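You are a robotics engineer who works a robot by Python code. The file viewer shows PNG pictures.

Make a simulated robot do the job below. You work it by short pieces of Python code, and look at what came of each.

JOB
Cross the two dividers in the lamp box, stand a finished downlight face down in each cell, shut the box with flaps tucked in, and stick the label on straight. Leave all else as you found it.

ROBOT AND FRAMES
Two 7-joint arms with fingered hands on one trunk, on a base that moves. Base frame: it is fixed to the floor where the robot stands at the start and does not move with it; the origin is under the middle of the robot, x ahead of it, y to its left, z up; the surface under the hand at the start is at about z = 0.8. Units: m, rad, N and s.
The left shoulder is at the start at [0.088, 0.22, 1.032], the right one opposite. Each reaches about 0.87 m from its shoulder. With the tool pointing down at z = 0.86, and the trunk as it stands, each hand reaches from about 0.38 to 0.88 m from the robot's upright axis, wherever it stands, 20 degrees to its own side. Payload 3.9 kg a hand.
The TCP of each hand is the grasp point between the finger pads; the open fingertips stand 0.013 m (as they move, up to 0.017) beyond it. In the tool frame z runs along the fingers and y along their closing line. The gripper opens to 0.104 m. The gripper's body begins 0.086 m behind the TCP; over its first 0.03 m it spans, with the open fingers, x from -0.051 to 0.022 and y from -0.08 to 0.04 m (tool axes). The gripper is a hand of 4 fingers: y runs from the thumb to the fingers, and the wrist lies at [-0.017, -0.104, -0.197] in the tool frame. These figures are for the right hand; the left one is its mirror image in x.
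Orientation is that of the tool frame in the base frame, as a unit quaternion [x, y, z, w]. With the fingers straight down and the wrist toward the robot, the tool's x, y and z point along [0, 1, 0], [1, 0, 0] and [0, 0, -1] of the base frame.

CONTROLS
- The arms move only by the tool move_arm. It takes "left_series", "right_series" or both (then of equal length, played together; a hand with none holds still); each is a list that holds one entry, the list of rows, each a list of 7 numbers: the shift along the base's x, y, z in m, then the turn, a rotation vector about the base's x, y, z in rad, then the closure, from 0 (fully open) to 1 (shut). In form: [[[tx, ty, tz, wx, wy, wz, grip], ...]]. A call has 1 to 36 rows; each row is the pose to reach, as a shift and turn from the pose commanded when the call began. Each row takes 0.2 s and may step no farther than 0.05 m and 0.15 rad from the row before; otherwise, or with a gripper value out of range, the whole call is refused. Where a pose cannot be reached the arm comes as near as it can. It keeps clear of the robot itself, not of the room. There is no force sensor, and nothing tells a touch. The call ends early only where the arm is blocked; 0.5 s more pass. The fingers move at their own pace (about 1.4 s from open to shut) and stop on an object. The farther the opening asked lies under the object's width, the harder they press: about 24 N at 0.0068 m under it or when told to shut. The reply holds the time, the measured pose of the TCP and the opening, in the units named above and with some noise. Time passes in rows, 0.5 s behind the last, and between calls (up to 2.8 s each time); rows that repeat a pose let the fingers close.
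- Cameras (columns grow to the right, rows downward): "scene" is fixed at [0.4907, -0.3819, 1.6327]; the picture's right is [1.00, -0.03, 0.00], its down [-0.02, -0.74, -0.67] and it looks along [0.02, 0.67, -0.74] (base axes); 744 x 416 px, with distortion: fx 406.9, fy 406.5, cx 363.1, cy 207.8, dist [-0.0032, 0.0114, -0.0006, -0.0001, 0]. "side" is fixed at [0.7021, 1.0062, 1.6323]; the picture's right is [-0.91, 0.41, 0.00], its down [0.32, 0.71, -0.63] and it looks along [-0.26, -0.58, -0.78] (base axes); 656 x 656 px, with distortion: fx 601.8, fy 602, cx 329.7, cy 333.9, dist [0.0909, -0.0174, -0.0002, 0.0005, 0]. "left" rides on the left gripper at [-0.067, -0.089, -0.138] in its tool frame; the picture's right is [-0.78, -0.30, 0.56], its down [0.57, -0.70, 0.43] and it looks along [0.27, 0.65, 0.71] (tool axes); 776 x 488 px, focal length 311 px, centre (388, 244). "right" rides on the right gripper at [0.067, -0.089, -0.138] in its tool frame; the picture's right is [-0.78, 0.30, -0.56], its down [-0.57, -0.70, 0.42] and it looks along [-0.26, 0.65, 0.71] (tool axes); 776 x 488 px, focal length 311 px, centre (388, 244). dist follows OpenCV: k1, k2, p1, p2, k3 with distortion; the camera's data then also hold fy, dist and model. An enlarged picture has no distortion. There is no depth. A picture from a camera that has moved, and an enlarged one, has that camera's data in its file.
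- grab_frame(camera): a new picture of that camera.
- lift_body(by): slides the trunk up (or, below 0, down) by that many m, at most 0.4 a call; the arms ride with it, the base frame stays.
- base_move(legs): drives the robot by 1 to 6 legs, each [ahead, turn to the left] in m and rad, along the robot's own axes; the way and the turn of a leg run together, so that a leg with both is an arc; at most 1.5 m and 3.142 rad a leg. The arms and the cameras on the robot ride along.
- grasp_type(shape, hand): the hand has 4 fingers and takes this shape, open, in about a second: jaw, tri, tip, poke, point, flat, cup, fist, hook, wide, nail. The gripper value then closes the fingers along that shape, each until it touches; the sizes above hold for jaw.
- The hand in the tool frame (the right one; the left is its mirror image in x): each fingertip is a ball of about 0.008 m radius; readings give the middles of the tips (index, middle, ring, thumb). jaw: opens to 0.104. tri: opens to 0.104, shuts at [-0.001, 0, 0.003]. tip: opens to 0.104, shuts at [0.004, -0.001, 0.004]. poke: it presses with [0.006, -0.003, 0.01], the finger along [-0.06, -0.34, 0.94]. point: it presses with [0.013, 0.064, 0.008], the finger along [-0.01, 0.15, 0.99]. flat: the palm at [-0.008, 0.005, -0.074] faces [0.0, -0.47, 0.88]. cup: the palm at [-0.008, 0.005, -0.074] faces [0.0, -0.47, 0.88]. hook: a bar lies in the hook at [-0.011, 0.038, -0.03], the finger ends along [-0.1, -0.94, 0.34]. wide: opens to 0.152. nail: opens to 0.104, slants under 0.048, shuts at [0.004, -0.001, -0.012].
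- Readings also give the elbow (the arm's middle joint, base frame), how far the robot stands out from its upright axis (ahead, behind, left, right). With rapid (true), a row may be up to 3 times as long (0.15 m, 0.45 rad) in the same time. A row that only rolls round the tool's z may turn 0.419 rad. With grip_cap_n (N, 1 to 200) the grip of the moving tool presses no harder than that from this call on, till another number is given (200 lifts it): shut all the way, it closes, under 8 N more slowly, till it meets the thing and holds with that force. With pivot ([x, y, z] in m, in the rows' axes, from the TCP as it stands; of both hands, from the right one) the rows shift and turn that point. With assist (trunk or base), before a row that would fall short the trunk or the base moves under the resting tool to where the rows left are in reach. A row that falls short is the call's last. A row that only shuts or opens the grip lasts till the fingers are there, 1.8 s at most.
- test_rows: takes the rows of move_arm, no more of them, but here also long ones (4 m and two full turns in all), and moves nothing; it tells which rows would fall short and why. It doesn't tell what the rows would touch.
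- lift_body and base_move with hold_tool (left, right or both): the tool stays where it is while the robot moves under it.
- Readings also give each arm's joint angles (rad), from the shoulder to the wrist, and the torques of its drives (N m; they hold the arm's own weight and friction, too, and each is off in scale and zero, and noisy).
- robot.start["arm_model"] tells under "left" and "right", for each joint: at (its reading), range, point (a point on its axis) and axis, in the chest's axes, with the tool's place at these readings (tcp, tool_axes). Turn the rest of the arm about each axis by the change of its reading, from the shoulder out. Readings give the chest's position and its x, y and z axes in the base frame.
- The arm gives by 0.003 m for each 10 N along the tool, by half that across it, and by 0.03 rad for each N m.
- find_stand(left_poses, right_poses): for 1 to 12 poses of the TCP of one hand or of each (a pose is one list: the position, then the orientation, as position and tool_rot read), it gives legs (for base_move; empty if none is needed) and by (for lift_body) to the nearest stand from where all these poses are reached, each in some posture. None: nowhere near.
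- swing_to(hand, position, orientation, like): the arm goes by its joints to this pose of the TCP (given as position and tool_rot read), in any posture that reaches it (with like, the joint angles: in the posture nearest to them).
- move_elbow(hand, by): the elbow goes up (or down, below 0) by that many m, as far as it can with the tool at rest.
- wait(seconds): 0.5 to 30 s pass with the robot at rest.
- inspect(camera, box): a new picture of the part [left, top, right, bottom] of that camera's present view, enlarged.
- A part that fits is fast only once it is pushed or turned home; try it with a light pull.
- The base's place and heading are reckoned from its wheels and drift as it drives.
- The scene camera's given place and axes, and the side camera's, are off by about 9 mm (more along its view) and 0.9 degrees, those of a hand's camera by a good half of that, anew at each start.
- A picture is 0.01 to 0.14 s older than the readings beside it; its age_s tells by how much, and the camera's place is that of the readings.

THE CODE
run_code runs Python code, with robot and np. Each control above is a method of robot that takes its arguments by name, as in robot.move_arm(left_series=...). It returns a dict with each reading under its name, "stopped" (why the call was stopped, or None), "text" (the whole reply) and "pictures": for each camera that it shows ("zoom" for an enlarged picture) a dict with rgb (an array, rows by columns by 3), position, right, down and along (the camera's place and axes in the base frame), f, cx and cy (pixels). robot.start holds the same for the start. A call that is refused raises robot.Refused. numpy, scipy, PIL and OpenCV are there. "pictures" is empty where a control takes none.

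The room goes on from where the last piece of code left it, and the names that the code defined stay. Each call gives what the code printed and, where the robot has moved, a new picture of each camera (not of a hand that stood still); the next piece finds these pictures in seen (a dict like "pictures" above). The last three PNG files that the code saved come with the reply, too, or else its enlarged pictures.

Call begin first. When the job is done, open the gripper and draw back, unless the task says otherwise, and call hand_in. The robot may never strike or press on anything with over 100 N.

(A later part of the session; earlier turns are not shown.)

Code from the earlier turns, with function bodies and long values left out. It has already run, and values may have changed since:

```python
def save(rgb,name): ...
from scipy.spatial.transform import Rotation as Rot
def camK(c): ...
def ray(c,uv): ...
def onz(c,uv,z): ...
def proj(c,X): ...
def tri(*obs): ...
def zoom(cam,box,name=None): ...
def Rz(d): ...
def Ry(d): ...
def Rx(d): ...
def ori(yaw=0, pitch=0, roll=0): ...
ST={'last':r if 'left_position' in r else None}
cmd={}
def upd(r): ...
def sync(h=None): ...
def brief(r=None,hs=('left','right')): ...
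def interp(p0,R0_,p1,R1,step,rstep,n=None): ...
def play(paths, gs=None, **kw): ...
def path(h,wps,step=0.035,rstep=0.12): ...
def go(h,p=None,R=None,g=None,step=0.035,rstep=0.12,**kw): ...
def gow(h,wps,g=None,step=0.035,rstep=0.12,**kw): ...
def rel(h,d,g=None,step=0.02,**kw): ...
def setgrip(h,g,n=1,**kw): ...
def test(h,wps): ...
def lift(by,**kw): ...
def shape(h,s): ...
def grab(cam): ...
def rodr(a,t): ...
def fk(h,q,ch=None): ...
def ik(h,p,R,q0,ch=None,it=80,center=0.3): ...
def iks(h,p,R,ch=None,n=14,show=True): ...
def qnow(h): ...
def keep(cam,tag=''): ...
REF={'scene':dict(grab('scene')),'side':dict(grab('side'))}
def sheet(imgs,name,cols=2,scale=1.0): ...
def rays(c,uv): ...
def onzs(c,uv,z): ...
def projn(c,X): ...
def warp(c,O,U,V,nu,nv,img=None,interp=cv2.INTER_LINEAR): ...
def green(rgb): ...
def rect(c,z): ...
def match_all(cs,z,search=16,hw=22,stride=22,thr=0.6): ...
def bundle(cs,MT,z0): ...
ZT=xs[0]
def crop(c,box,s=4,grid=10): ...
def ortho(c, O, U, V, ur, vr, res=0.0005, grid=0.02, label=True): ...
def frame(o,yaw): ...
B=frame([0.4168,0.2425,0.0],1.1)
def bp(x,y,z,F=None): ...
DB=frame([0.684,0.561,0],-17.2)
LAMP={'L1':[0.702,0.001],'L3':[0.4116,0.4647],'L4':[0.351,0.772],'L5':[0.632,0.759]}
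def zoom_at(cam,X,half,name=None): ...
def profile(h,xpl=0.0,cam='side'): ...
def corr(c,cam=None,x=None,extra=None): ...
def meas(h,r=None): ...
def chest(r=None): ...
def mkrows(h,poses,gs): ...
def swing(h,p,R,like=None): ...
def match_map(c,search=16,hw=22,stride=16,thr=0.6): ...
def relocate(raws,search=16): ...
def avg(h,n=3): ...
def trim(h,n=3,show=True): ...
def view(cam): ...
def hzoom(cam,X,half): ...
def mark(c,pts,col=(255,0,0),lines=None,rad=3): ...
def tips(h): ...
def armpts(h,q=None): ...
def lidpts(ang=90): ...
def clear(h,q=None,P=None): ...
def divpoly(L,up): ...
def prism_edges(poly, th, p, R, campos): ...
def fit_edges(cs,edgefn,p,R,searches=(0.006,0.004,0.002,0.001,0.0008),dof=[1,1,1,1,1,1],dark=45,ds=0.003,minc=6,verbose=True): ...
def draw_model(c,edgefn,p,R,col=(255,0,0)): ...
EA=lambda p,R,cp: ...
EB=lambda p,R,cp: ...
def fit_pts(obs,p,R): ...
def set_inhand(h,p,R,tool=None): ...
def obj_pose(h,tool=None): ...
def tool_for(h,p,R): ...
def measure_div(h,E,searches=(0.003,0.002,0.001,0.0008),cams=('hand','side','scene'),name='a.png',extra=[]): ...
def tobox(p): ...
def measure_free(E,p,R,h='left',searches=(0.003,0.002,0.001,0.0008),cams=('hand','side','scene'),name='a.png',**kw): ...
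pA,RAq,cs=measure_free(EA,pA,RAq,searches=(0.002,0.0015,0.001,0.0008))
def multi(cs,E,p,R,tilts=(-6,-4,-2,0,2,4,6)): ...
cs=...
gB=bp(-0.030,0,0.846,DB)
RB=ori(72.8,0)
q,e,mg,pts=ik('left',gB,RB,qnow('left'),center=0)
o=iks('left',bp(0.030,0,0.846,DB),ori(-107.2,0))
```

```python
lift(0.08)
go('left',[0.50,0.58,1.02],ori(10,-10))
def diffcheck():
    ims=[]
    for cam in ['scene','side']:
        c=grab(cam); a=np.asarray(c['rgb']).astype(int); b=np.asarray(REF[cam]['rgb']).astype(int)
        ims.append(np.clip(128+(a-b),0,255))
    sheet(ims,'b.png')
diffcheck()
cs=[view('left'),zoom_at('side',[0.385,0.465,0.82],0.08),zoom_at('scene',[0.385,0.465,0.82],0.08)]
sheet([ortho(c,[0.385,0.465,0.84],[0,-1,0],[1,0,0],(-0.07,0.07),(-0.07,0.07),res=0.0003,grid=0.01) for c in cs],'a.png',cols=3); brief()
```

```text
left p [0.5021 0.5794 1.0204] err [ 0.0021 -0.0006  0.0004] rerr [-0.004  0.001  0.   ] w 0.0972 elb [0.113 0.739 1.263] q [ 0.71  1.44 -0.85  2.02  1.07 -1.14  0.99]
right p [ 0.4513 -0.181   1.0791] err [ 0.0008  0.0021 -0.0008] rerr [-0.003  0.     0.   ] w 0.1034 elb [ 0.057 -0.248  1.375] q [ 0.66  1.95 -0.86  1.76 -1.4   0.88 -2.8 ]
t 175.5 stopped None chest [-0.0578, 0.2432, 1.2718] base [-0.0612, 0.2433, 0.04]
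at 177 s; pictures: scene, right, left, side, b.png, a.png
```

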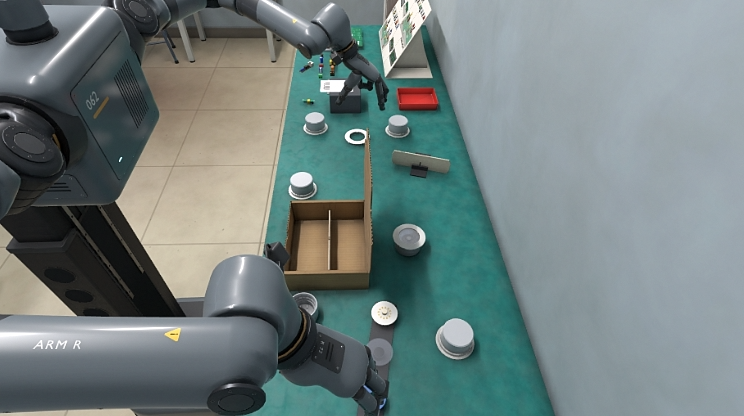

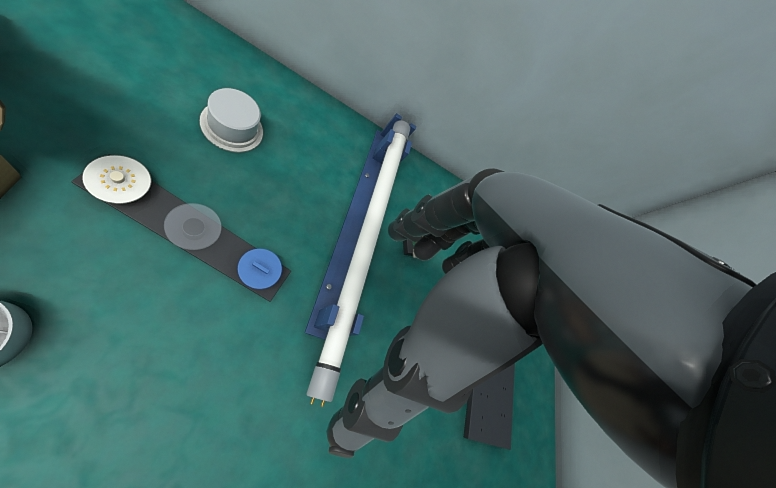

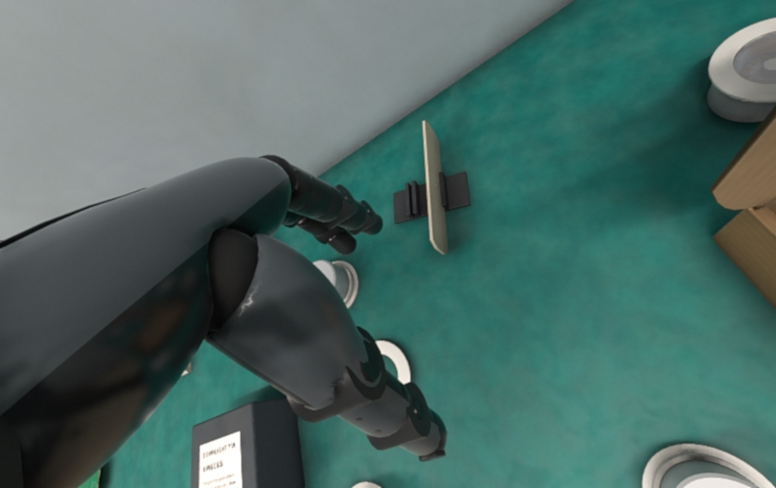

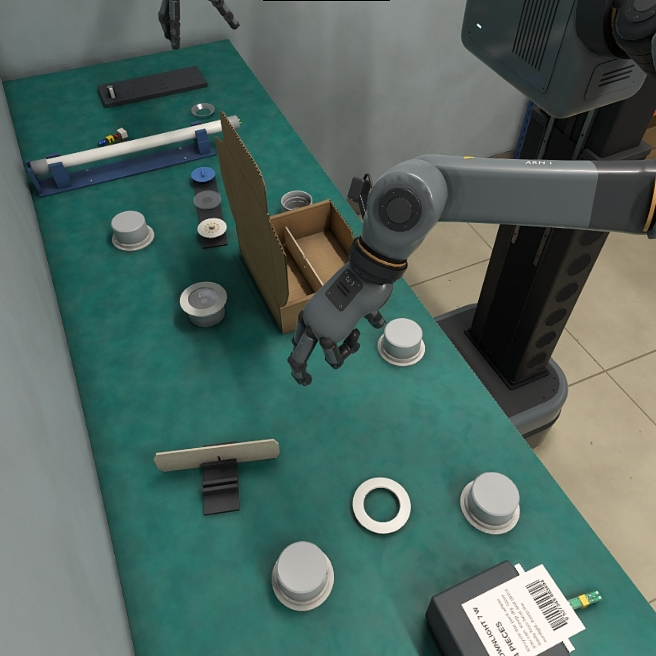

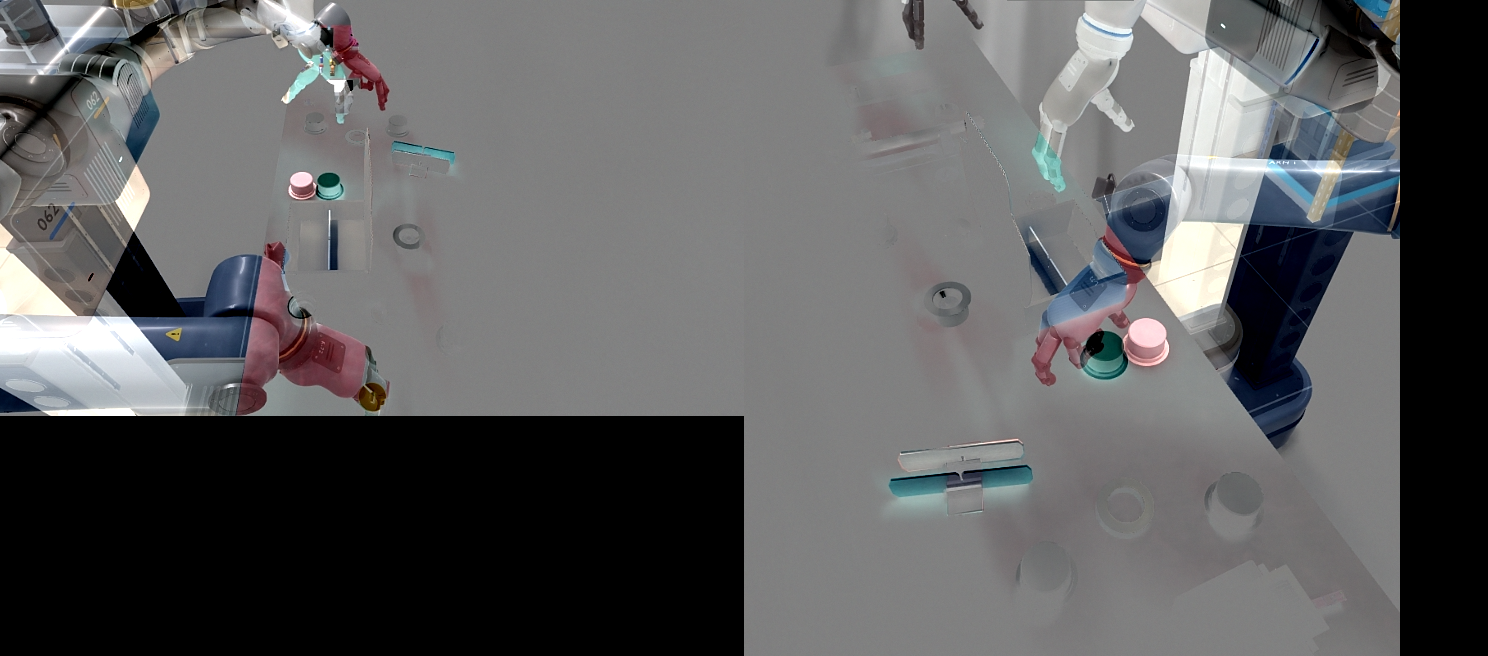

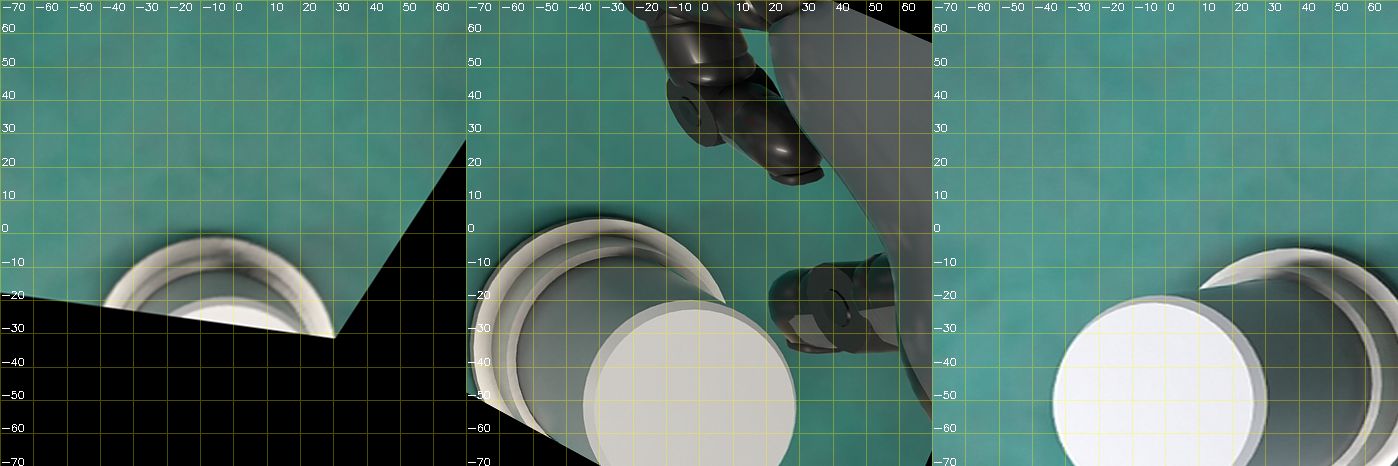

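```python
def circ_edges(rad,z=0.0,n=48):
    t=np.linspace(0,2*np.pi,n+1); P=np.c_[rad*np.cos(t),rad*np.sin(t),np.full(n+1,z)]
    return [(P[i],P[i+1]) for i in range(n)]
def EL(p,R,cp):
    # lamp, origin at trim face: chamfered top disc + trim rim (camera side)
    E=circ_edges(0.0295,0.041); cl=R.inv().apply(cp-p)
    E+=[e for e in circ_edges(0.042,0.0015) if e[0][:2]@cl[:2]>0.2*0.042*np.linalg.norm(cl[:2])]
    return E
def find_lamp(xy,z=ZT,cams=('side','scene'),extra=[],searches=(0.004,0.002,0.001,0.001)):
    p=np.array([xy[0],xy[1],z]); cs=[zoom_at(c,p+[0,0,0.02],0.07) for c in cams]+extra
    p,R=fit_edges(cs,EL,p,Rot.identity(),searches=searches,dof=[1,1,0,0,0,0],dark=0)
    sheet([draw_model(c,EL,p,R) for c in cs],'a.png'); return p
upd(robot.wait(seconds=2)); pl=find_lamp([0.334,0.468]); LAMP['L3']=list(pl[:2])
def sim_swing(h,q1,n=30):
    q0=qnow(h); out=[]
    for t in np.linspace(0,1,n):
        q=q0+(q1-q0)*t; p,R,pts,_=fk(h,q); out.append([*p,clear(h,q).min()])
    out=np.array(out); print('range',out.min(0),out.max(0))
go('left',[0.42,0.72,1.15],ori(50,0))
o=iks('left',[0.42,0.72,1.15],ori(50,0))
for q,mg,pts in o: sim_swing('left',q)
print(qnow('left'))
iks('left',bp(-0.03,0,0.846),ori(91,0));
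```

```text
fit n [32, 63] res mm 0.24 p [0.3339 0.4681 0.7989] rpy [0. 0. 0.]
left [-0.3   1.81  0.43  1.81 -1.88  1.35 -2.01] margin 0.66 elbow [0.01 0.75 1.35]
left [-0.3   1.73  0.34  2.16  1.09 -1.43  1.45] margin 0.35 elbow [0.   0.75 1.32]
left [ 0.62  2.08 -0.71  2.24  1.24 -1.17  1.56] margin 0.28 elbow [0.   0.73 1.4 ]
left [ 1.19  2.03 -1.26  2.26  1.17 -1.24  1.53] margin 0.26 elbow [-0.    0.73  1.38]
left [ 1.7   2.02 -1.78  2.26  1.11 -1.28  1.52] margin 0.25 elbow [-0.    0.74  1.37]
left [ 1.04 -0.2   0.94  1.93 -0.91 -1.68 -0.2 ] margin 0.20 elbow [0.26 0.39 1.13]
range [0.4177 0.4847 1.15   0.286 ] [0.5613 0.72   1.363  0.328 ]
range [0.4177 0.6883 1.1424 0.274 ] [0.4366 0.72   1.1521 0.31  ]
range [0.4177 0.7199 1.15   0.309 ] [0.42   0.72   1.1521 0.31  ]
range [0.417  0.7199 1.15   0.309 ] [0.42   0.7243 1.1522 0.314 ]
range [0.415  0.7199 1.15   0.309 ] [0.42   0.7319 1.1536 0.321 ]
range [0.4177 0.5899 1.15   0.18  ] [0.5398 0.789  1.5232 0.391 ]
[ 0.614  2.096 -0.707  2.248  1.244 -1.155  1.56 ]
left [ 1.52  0.14 -1.92  1.13 -1.58  1.57 -0.28] margin 0.43 elbow [0.3  0.41 1.24]
at 183 s; pictures: scene, left, side, a.png
```

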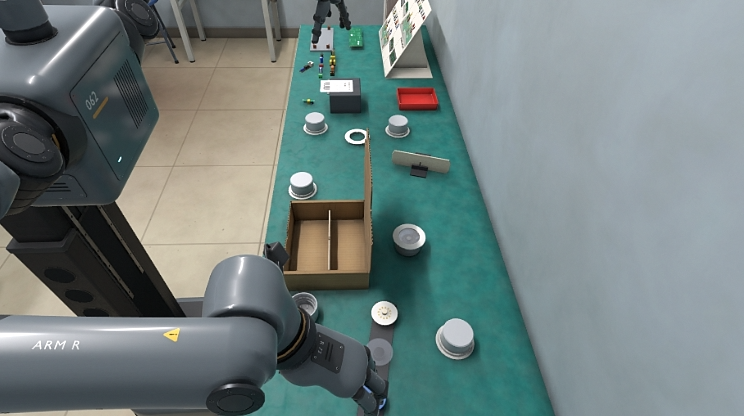

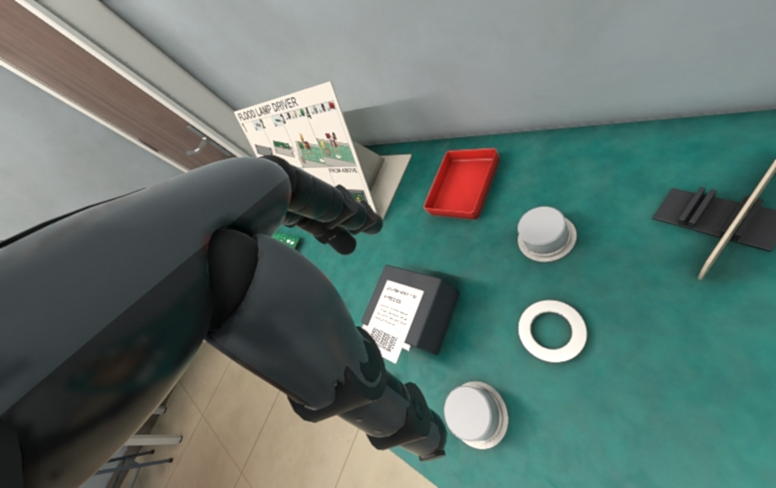

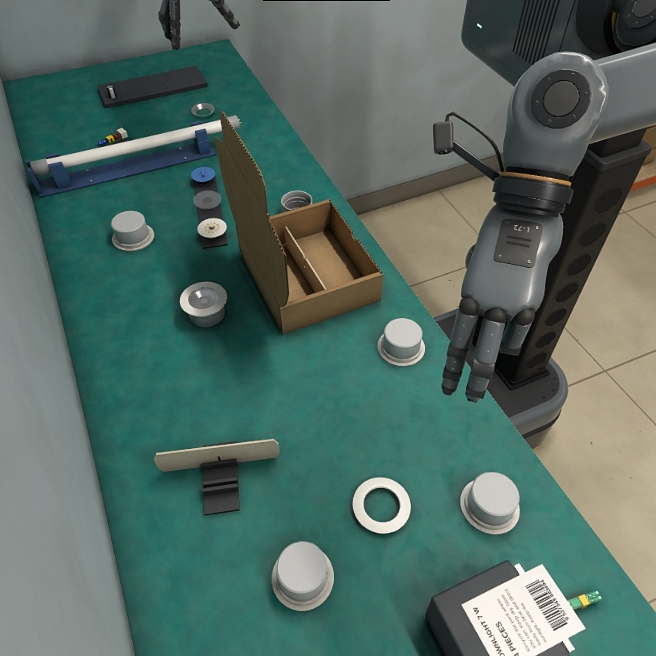

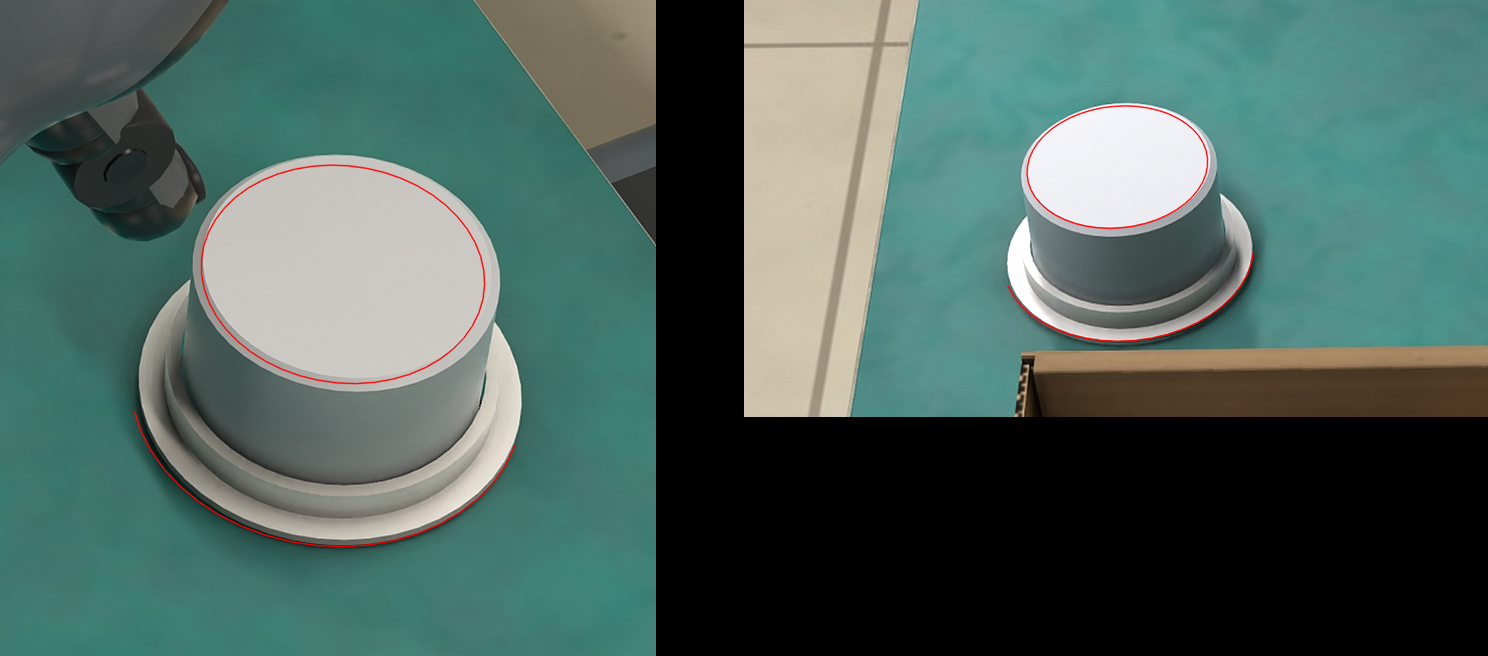

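```python
swing('left',[0.42,0.72,1.15],ori(50,0),like=[0.5,1.95,-0.5,1.85,-1.8,1.1,-1.9]); brief(hs=['left'])
pB,RBq,cs=measure_free(EB,bp(0,0,0.803,DB),Rz(-17.2),searches=(0.0015,0.001,0.0008))
DB=frame([pB[0],pB[1],0],RBq.as_euler('xyz',degrees=True)[2]); gB=bp(-0.030,0,0.846,DB); RB=ori(DB['yaw']+90,0)
wp=[([0.60,0.62,1.0],RB),(gB+[0,0,0.05],RB),(gB,RB),(gB+[0,0,0.13],RB),([0.45,0.58,0.99],RB),([0.37,0.45,0.99],ori(91.8,0)),(bp(-0.024,0,0.97),ori(91.8,0)),(bp(-0.024,0,0.845),ori(91.8,0))]
print(test('left',wp))
def simpath(h,wps,q=None,ch=None,every=4,P=None):
    q=qnow(h) if q is None else q; pa=path(h,wps); worst=9; mgw=9
    for k,(p,R) in enumerate(pa):
        q,e,mg,pts=ik(h,p,R,q,ch,it=25,center=0.05); c=clear(h,q,P); worst=min(worst,c.min()); mgw=min(mgw,mg)
        if every and (k%every==0 or k==len(pa)-1) or e>0.002: print(p.round(3),'e %.3f mg %.2f'%(e,mg),q.round(2),c)
    print('worst clear',worst,'margin',mgw); return q
simpath('left',wp);
```

```text
left p [0.4192 0.719  1.1499] err [-0.0008 -0.001  -0.0001] rerr [-0.001 -0.004  0.001] w 0.0972 elb [0.007 0.729 1.403] q [ 0.48  2.05 -0.49  1.87 -1.71  1.16 -1.96]
t 189.8 stopped None chest [-0.0588, 0.2423, 1.2703] base [-0.0611, 0.2433, 0.04]
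fit n [101, 114, 97] res mm 0.44 p [0.6865 0.56   0.8025] rpy [ -0.03   0.04 -17.31]
in box frame [0.2758 0.3123 0.8025]
every row is in reach
left fingertips at the last pose, as now bent (base frame): [[0.403, 0.304, 0.842], [0.38, 0.304, 0.841], [0.364, 0.237, 0.899], [0.395, 0.185, 0.844]]
[0.442 0.708 1.131] e 0.000 mg 0.64 [ 0.5   1.8  -0.39  1.82 -1.92  1.37 -1.9 ] [0.477 0.524 0.395 0.338 0.326 0.281]
[0.532 0.658 1.056] e 0.000 mg 0.43 [ 0.96  1.32 -0.84  1.55 -2.25  1.58 -1.66] [0.453 0.388 0.28  0.218 0.216 0.192]
[0.614 0.607 0.974] e 0.000 mg 0.56 [ 1.25  0.93 -1.29  1.03 -2.21  1.45 -1.47] [0.344 0.272 0.193 0.127 0.134 0.158]
[0.658 0.569 0.871] e 0.000 mg 0.28 [ 1.26  0.45 -1.5   0.32 -2.07  1.17 -1.57] [0.225 0.154 0.109 0.073 0.083 0.147]
[0.658 0.569 0.846] e 0.003 mg 0.01 [ 1.23  0.29 -1.36  0.04 -2.17  1.08 -1.67] [0.199 0.129 0.086 0.068 0.078 0.145]
[0.658 0.569 0.944] e 0.000 mg 0.59 [ 1.38  0.64 -1.57  0.62 -2.    1.3  -1.51] [0.271 0.209 0.161 0.106 0.114 0.163]
[0.554 0.574 0.983] e 0.000 mg 0.60 [ 1.5   1.07 -1.7   1.37 -1.96  1.41 -1.2 ] [0.394 0.307 0.156 0.101 0.101 0.108]
[0.434 0.554 0.99 ] e 0.000 mg 0.46 [ 1.54  1.3  -1.74  1.88 -1.98  1.55 -0.9 ] [0.445 0.354 0.142 0.129 0.126 0.082]
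[0.37 0.45 0.99] e 0.000 mg 0.30 [ 1.63  1.03 -1.79  1.92 -1.72  1.71 -0.37] [0.389 0.277 0.085 0.08  0.123 0.055]
[0.383 0.331 0.979] e 0.000 mg 0.34 [ 1.75  0.6  -1.86  1.65 -1.51  1.66 -0.26] [0.295 0.191 0.063 0.058 0.106 0.04 ]
[0.393 0.242 0.939] e 0.000 mg 0.39 [ 1.75  0.25 -1.91  1.31 -1.39  1.62 -0.27] [0.235 0.148 0.038 0.033 0.098 0.032]
[0.393 0.242 0.845] e 0.000 mg 0.47 [ 1.56  0.11 -1.98  1.11 -1.5   1.54 -0.29] [0.192 0.103 0.034 0.029 0.098 0.032]
worst clear 0.029 margin 0.007118676359583569
at 191 s; pictures: scene, side, a.png
```

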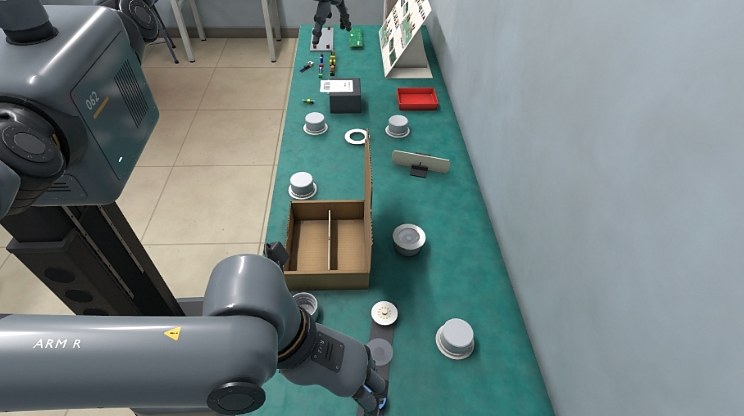

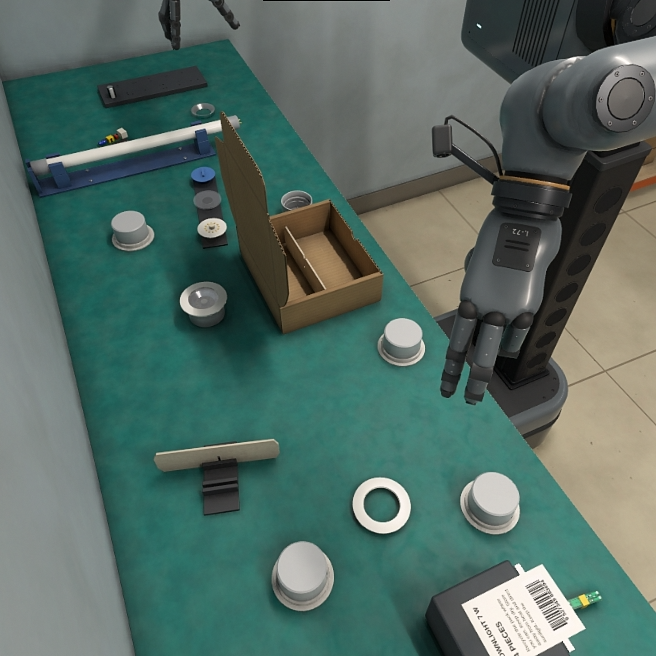

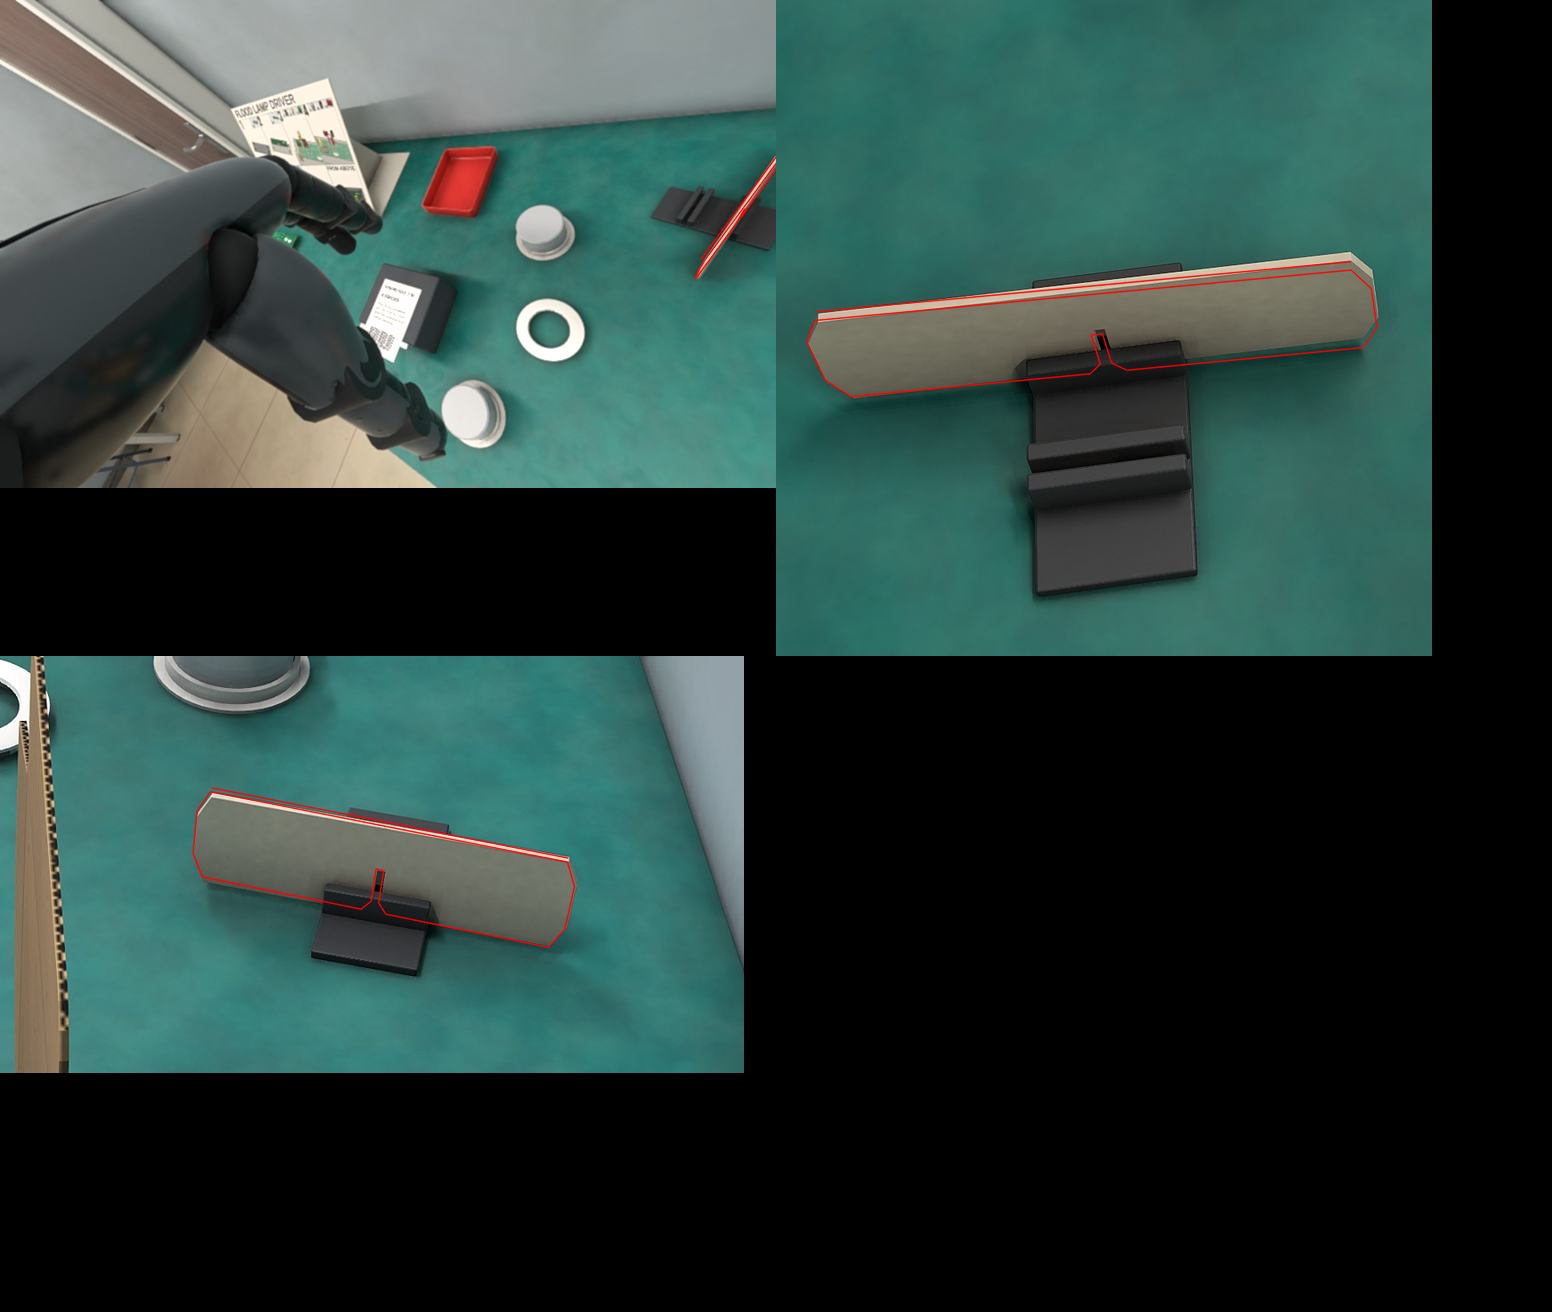

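```python
lift(-0.07)
pB,RBq=fit_edges(cs,EB,bp(0,-0.0015,0.803,DB),Rz(-16.3),searches=(0.001,0.001,0.0008))
DB=frame([pB[0],pB[1],0],RBq.as_euler('xyz',degrees=True)[2]); gB=bp(-0.030,0,0.846,DB); RB=ori(DB['yaw']+90,0)
gow('left',[([0.60,0.62,0.98],RB),(gB+[0,0,0.07],RB)],g=0.8); go('left',gB+[0,0,0.035]); trim('left'); brief(hs=['left']); print(clear('left'))
pB,RBq,cs=measure_free(EB,pB,RBq,searches=(0.0015,0.001,0.0008),cams=('hand','side'))
```

```text
fit n [90, 159, 125] res mm 0.1 p [0.6858 0.5588 0.8025] rpy [ -0.06   0.   -15.9 ]
trim left [ 2.  -0.2 -1.3]
left p [0.6573 0.5671 0.8826] err [0.0003 0.0001 0.0016] rerr [-0.002  0.    -0.001] w 0.0197 elb [0.289 0.565 1.152] q [ 1.21  0.63 -1.01  0.69 -2.47  1.46 -1.57]
t 200.0 stopped None chest [-0.0581, 0.2428, 1.2005] base [-0.0612, 0.2433, 0.04]
[0.235 0.159 0.113 0.076 0.086 0.149]
fit n [48, 118] res mm 0.1 p [0.6856 0.5595 0.8036] rpy [ -0.15   0.07 -15.89]
in box frame [0.2748 0.3118 0.8036]
at 200 s; pictures: scene, right, left, side, a.png
```

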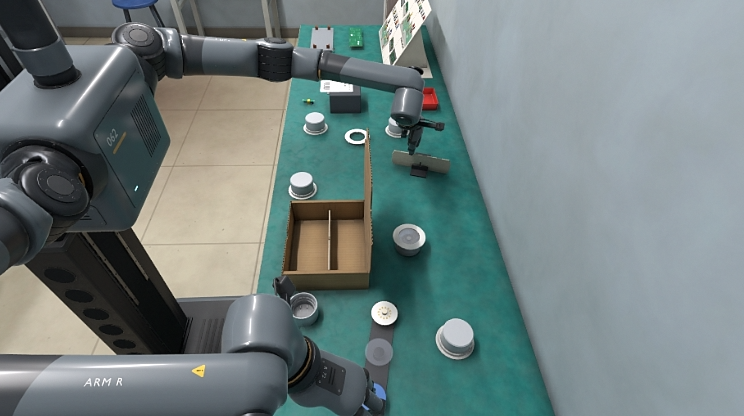

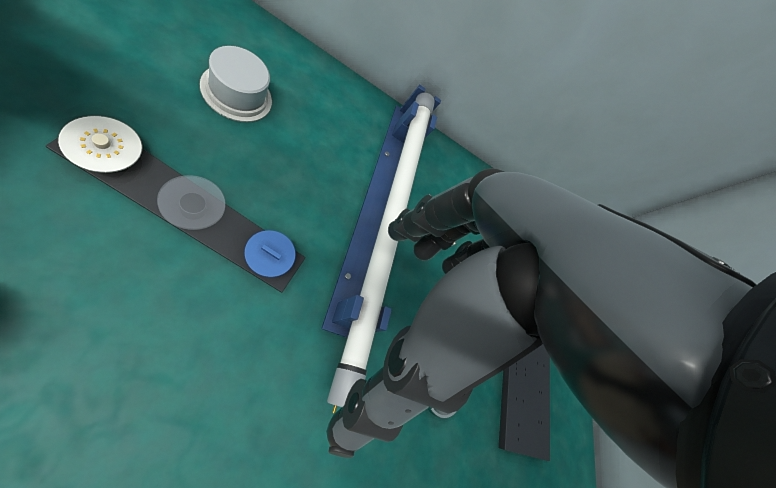

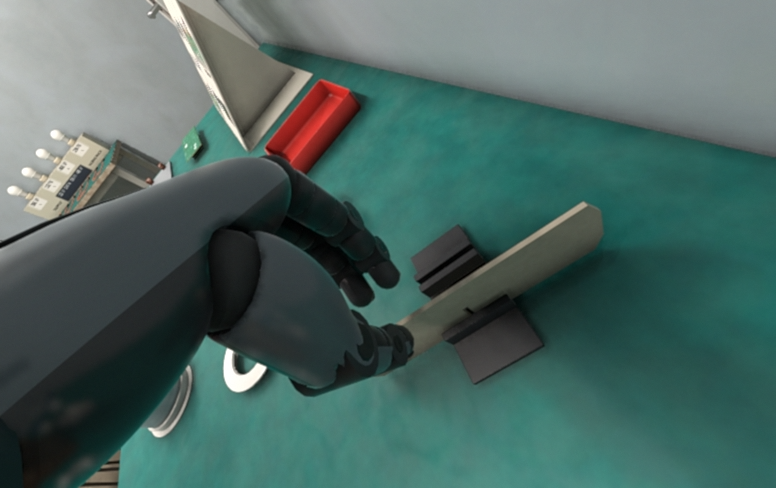

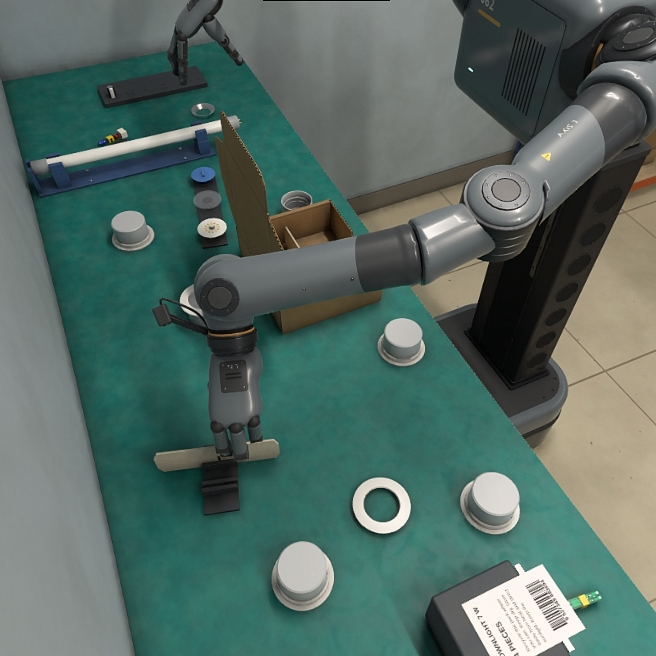

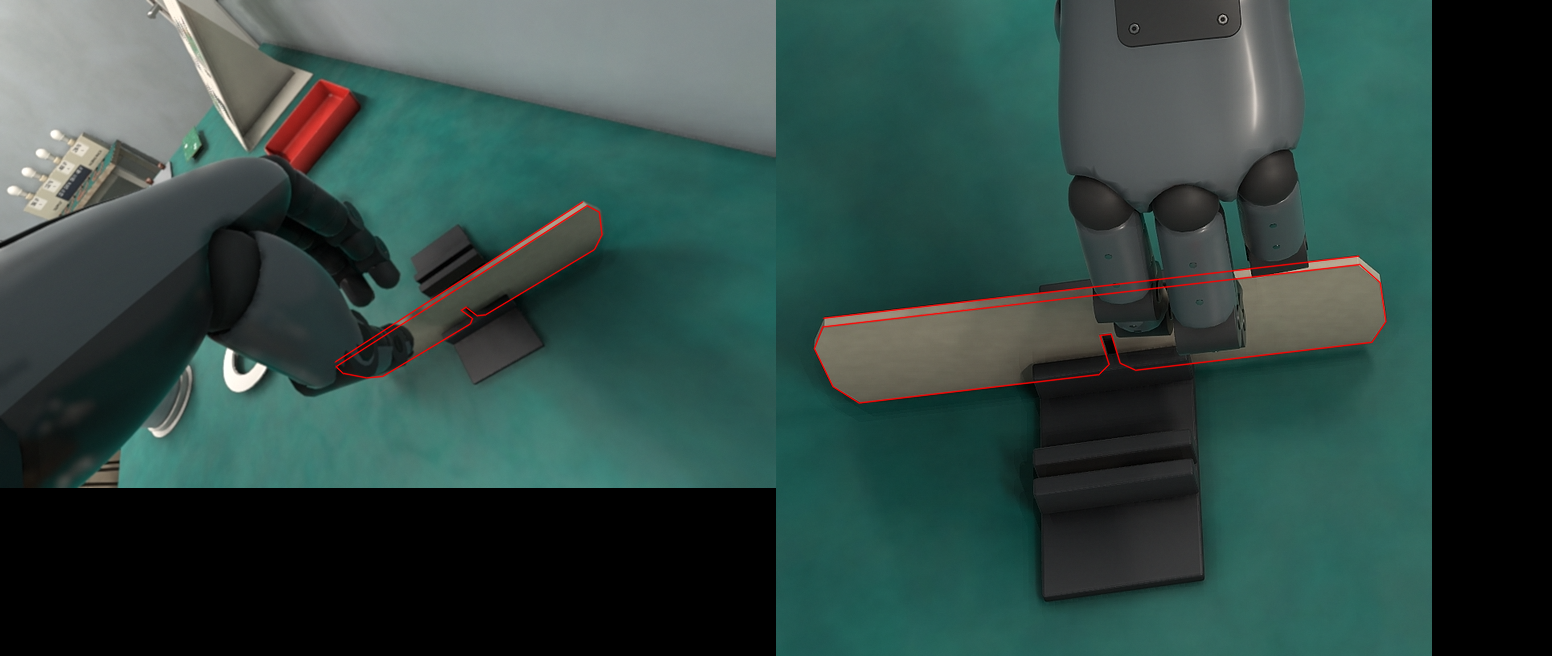

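```python
go('left',gB+[0,0.0004,0],RB,step=0.01); trim('left',2)
setgrip('left',1.0,n=6,grip_cap_n=7); upd(robot.wait(seconds=1)); print(ST['last']['left_width'],ST['last']['left_fingertips'])
set_inhand('left',pB,RBq,avg('left',2))
rel('left',[0,0,0.03],step=0.008); rel('left',[0,0,0.09]); go('left',[0.52,0.58,0.98]); brief(hs=['left'])
p,R,tool,cs=measure_div('left',EB,searches=(0.002,0.0015,0.001,0.0008))
```

```text
trim left [-0.8 -0.8  0.5]
0.0001 [[-0.0065, 0.0057, 0.0053], [0.0119, 0.0057, 0.0037], [0.0305, -0.0052, -0.0636], [-0.0003, -0.0086, 0.003]]
left p [0.5217 0.581  0.9769] err [ 0.0017  0.001  -0.0031] rerr [ 0.001  0.006 -0.003] w 0.0001 elb [0.2   0.691 1.197] q [ 1.08  1.17 -0.96  1.59 -2.26  1.8  -1.35]
t 210.9 stopped None chest [-0.0573, 0.2415, 1.2006] base [-0.0611, 0.2433, 0.04]
fit n [70, 145, 85] res mm 0.15 p [0.5478 0.5683 0.9344] rpy [ -3.43  -0.29 -18.39]
in box frame [0.1373 0.3232 0.9344]
at 212 s; pictures: scene, left, side, a.png
```

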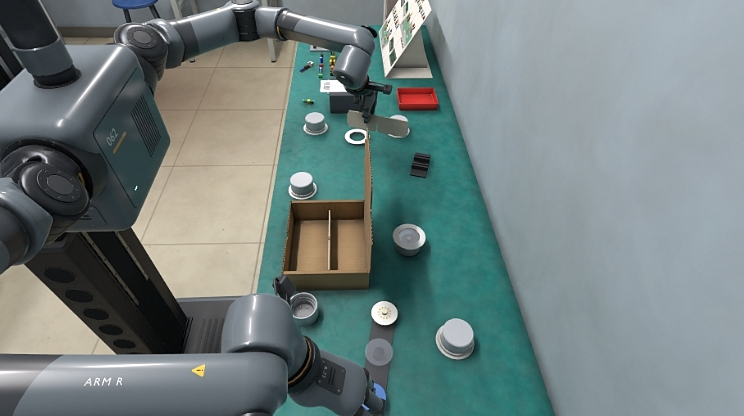

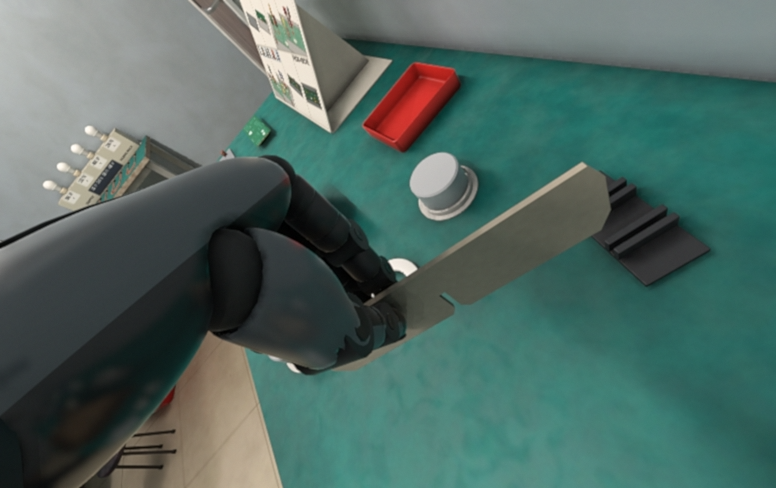

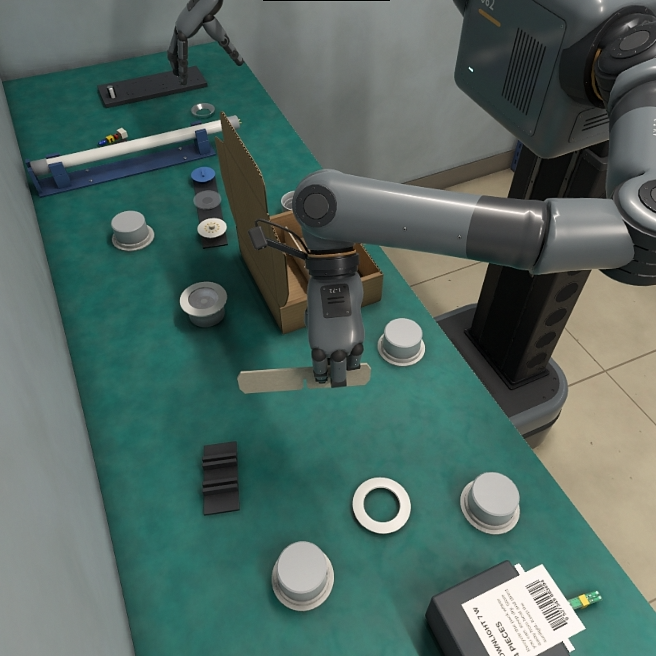

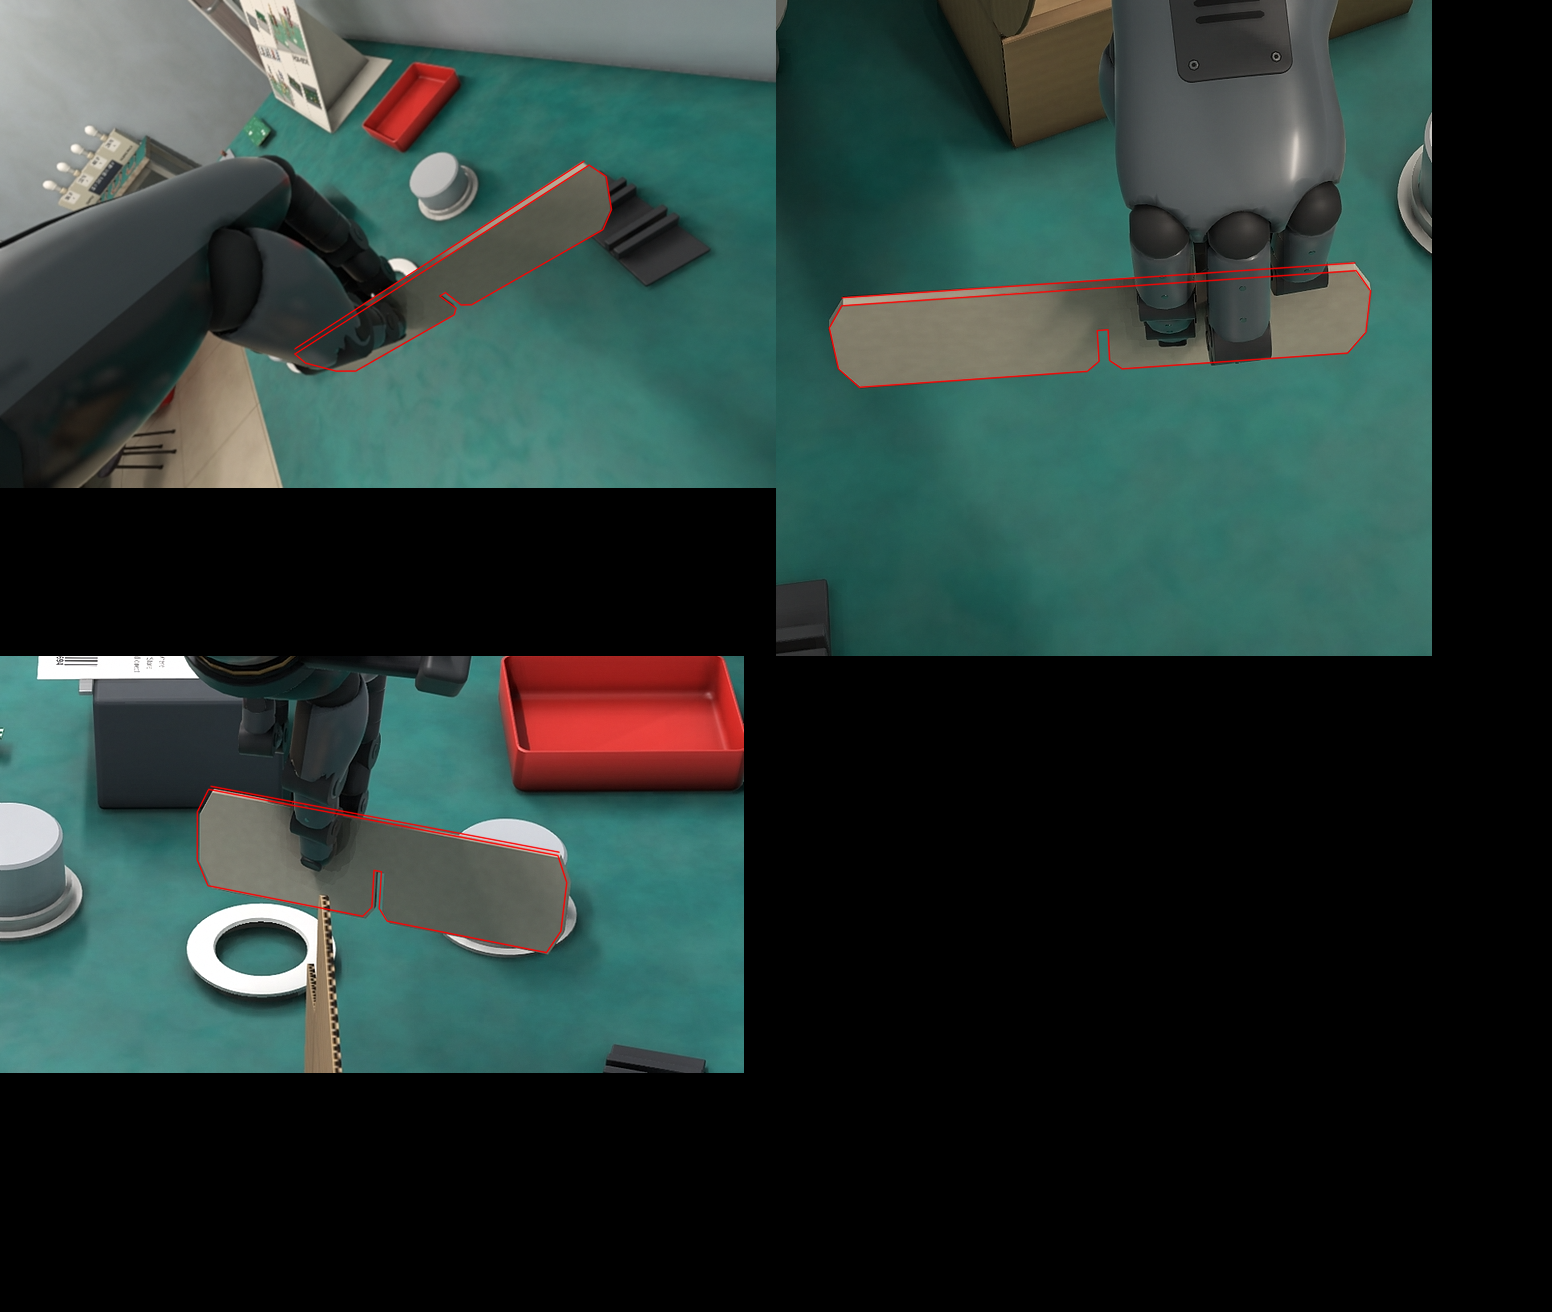

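```python
set_inhand('left',p,R,tool); lift(0.07)
RBb=Rz(B['yaw']+0.4)
wp=[tool_for('left',[0.40,0.56,0.97],Rz(-10)),tool_for('left',[0.39,0.45,0.95],RBb),tool_for('left',bp(-0.015,0,0.92),RBb),tool_for('left',bp(-0.005,0,0.885),RBb)]
simpath('left',wp,every=0); print(test('left',wp))
gow('left',wp); trim('left'); brief(hs=['left']); print(clear('left'))
p,R,tool,cs=measure_div('left',EB,searches=(0.0015,0.001,0.0008))
pA,RAq=fit_edges(cs,EA,np.array([0.4229,0.2422,0.8015]),Rz(-88.2),searches=(0.001,0.0008)); print(tobox(pA))
sheet([draw_model(c,EA,pA,RAq) for c in cs],'b.png')
```

```text
worst clear 0.034 margin 0.15091502919169808
every row is in reach
left fingertips at the last pose, as now bent (base frame): [[0.388, 0.249, 0.926], [0.37, 0.248, 0.926], [0.353, 0.231, 0.993], [0.383, 0.233, 0.926]]
trim left [-1.9 -2.5  0.7]
left p [0.3822 0.24   0.9285] err [ 0.0006 -0.0004 -0.0004] rerr [-0.002 -0.004  0.002] w 0.0001 elb [0.311 0.416 1.294] q [ 1.68  0.22 -1.86  1.26 -1.45  1.72 -0.23]
t 219.5 stopped None chest [-0.0596, 0.2414, 1.2674] base [-0.0612, 0.2433, 0.04]
[0.217 0.132 0.04  0.035 0.104 0.039]
fit n [131, 130, 129] res mm 0.24 p [0.4118 0.2418 0.885 ] rpy [-0.72  0.57  2.6 ]
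in box frame [-0.005  -0.0006  0.885 ]
fit n [112, 98, 111] res mm 0.21 p [0.4226 0.2434 0.8046] rpy [ -0.65  -0.45 -88.05]
[0.0058 0.0007 0.8046]
at 221 s; pictures: scene, right, left, side, a.png, b.png
```

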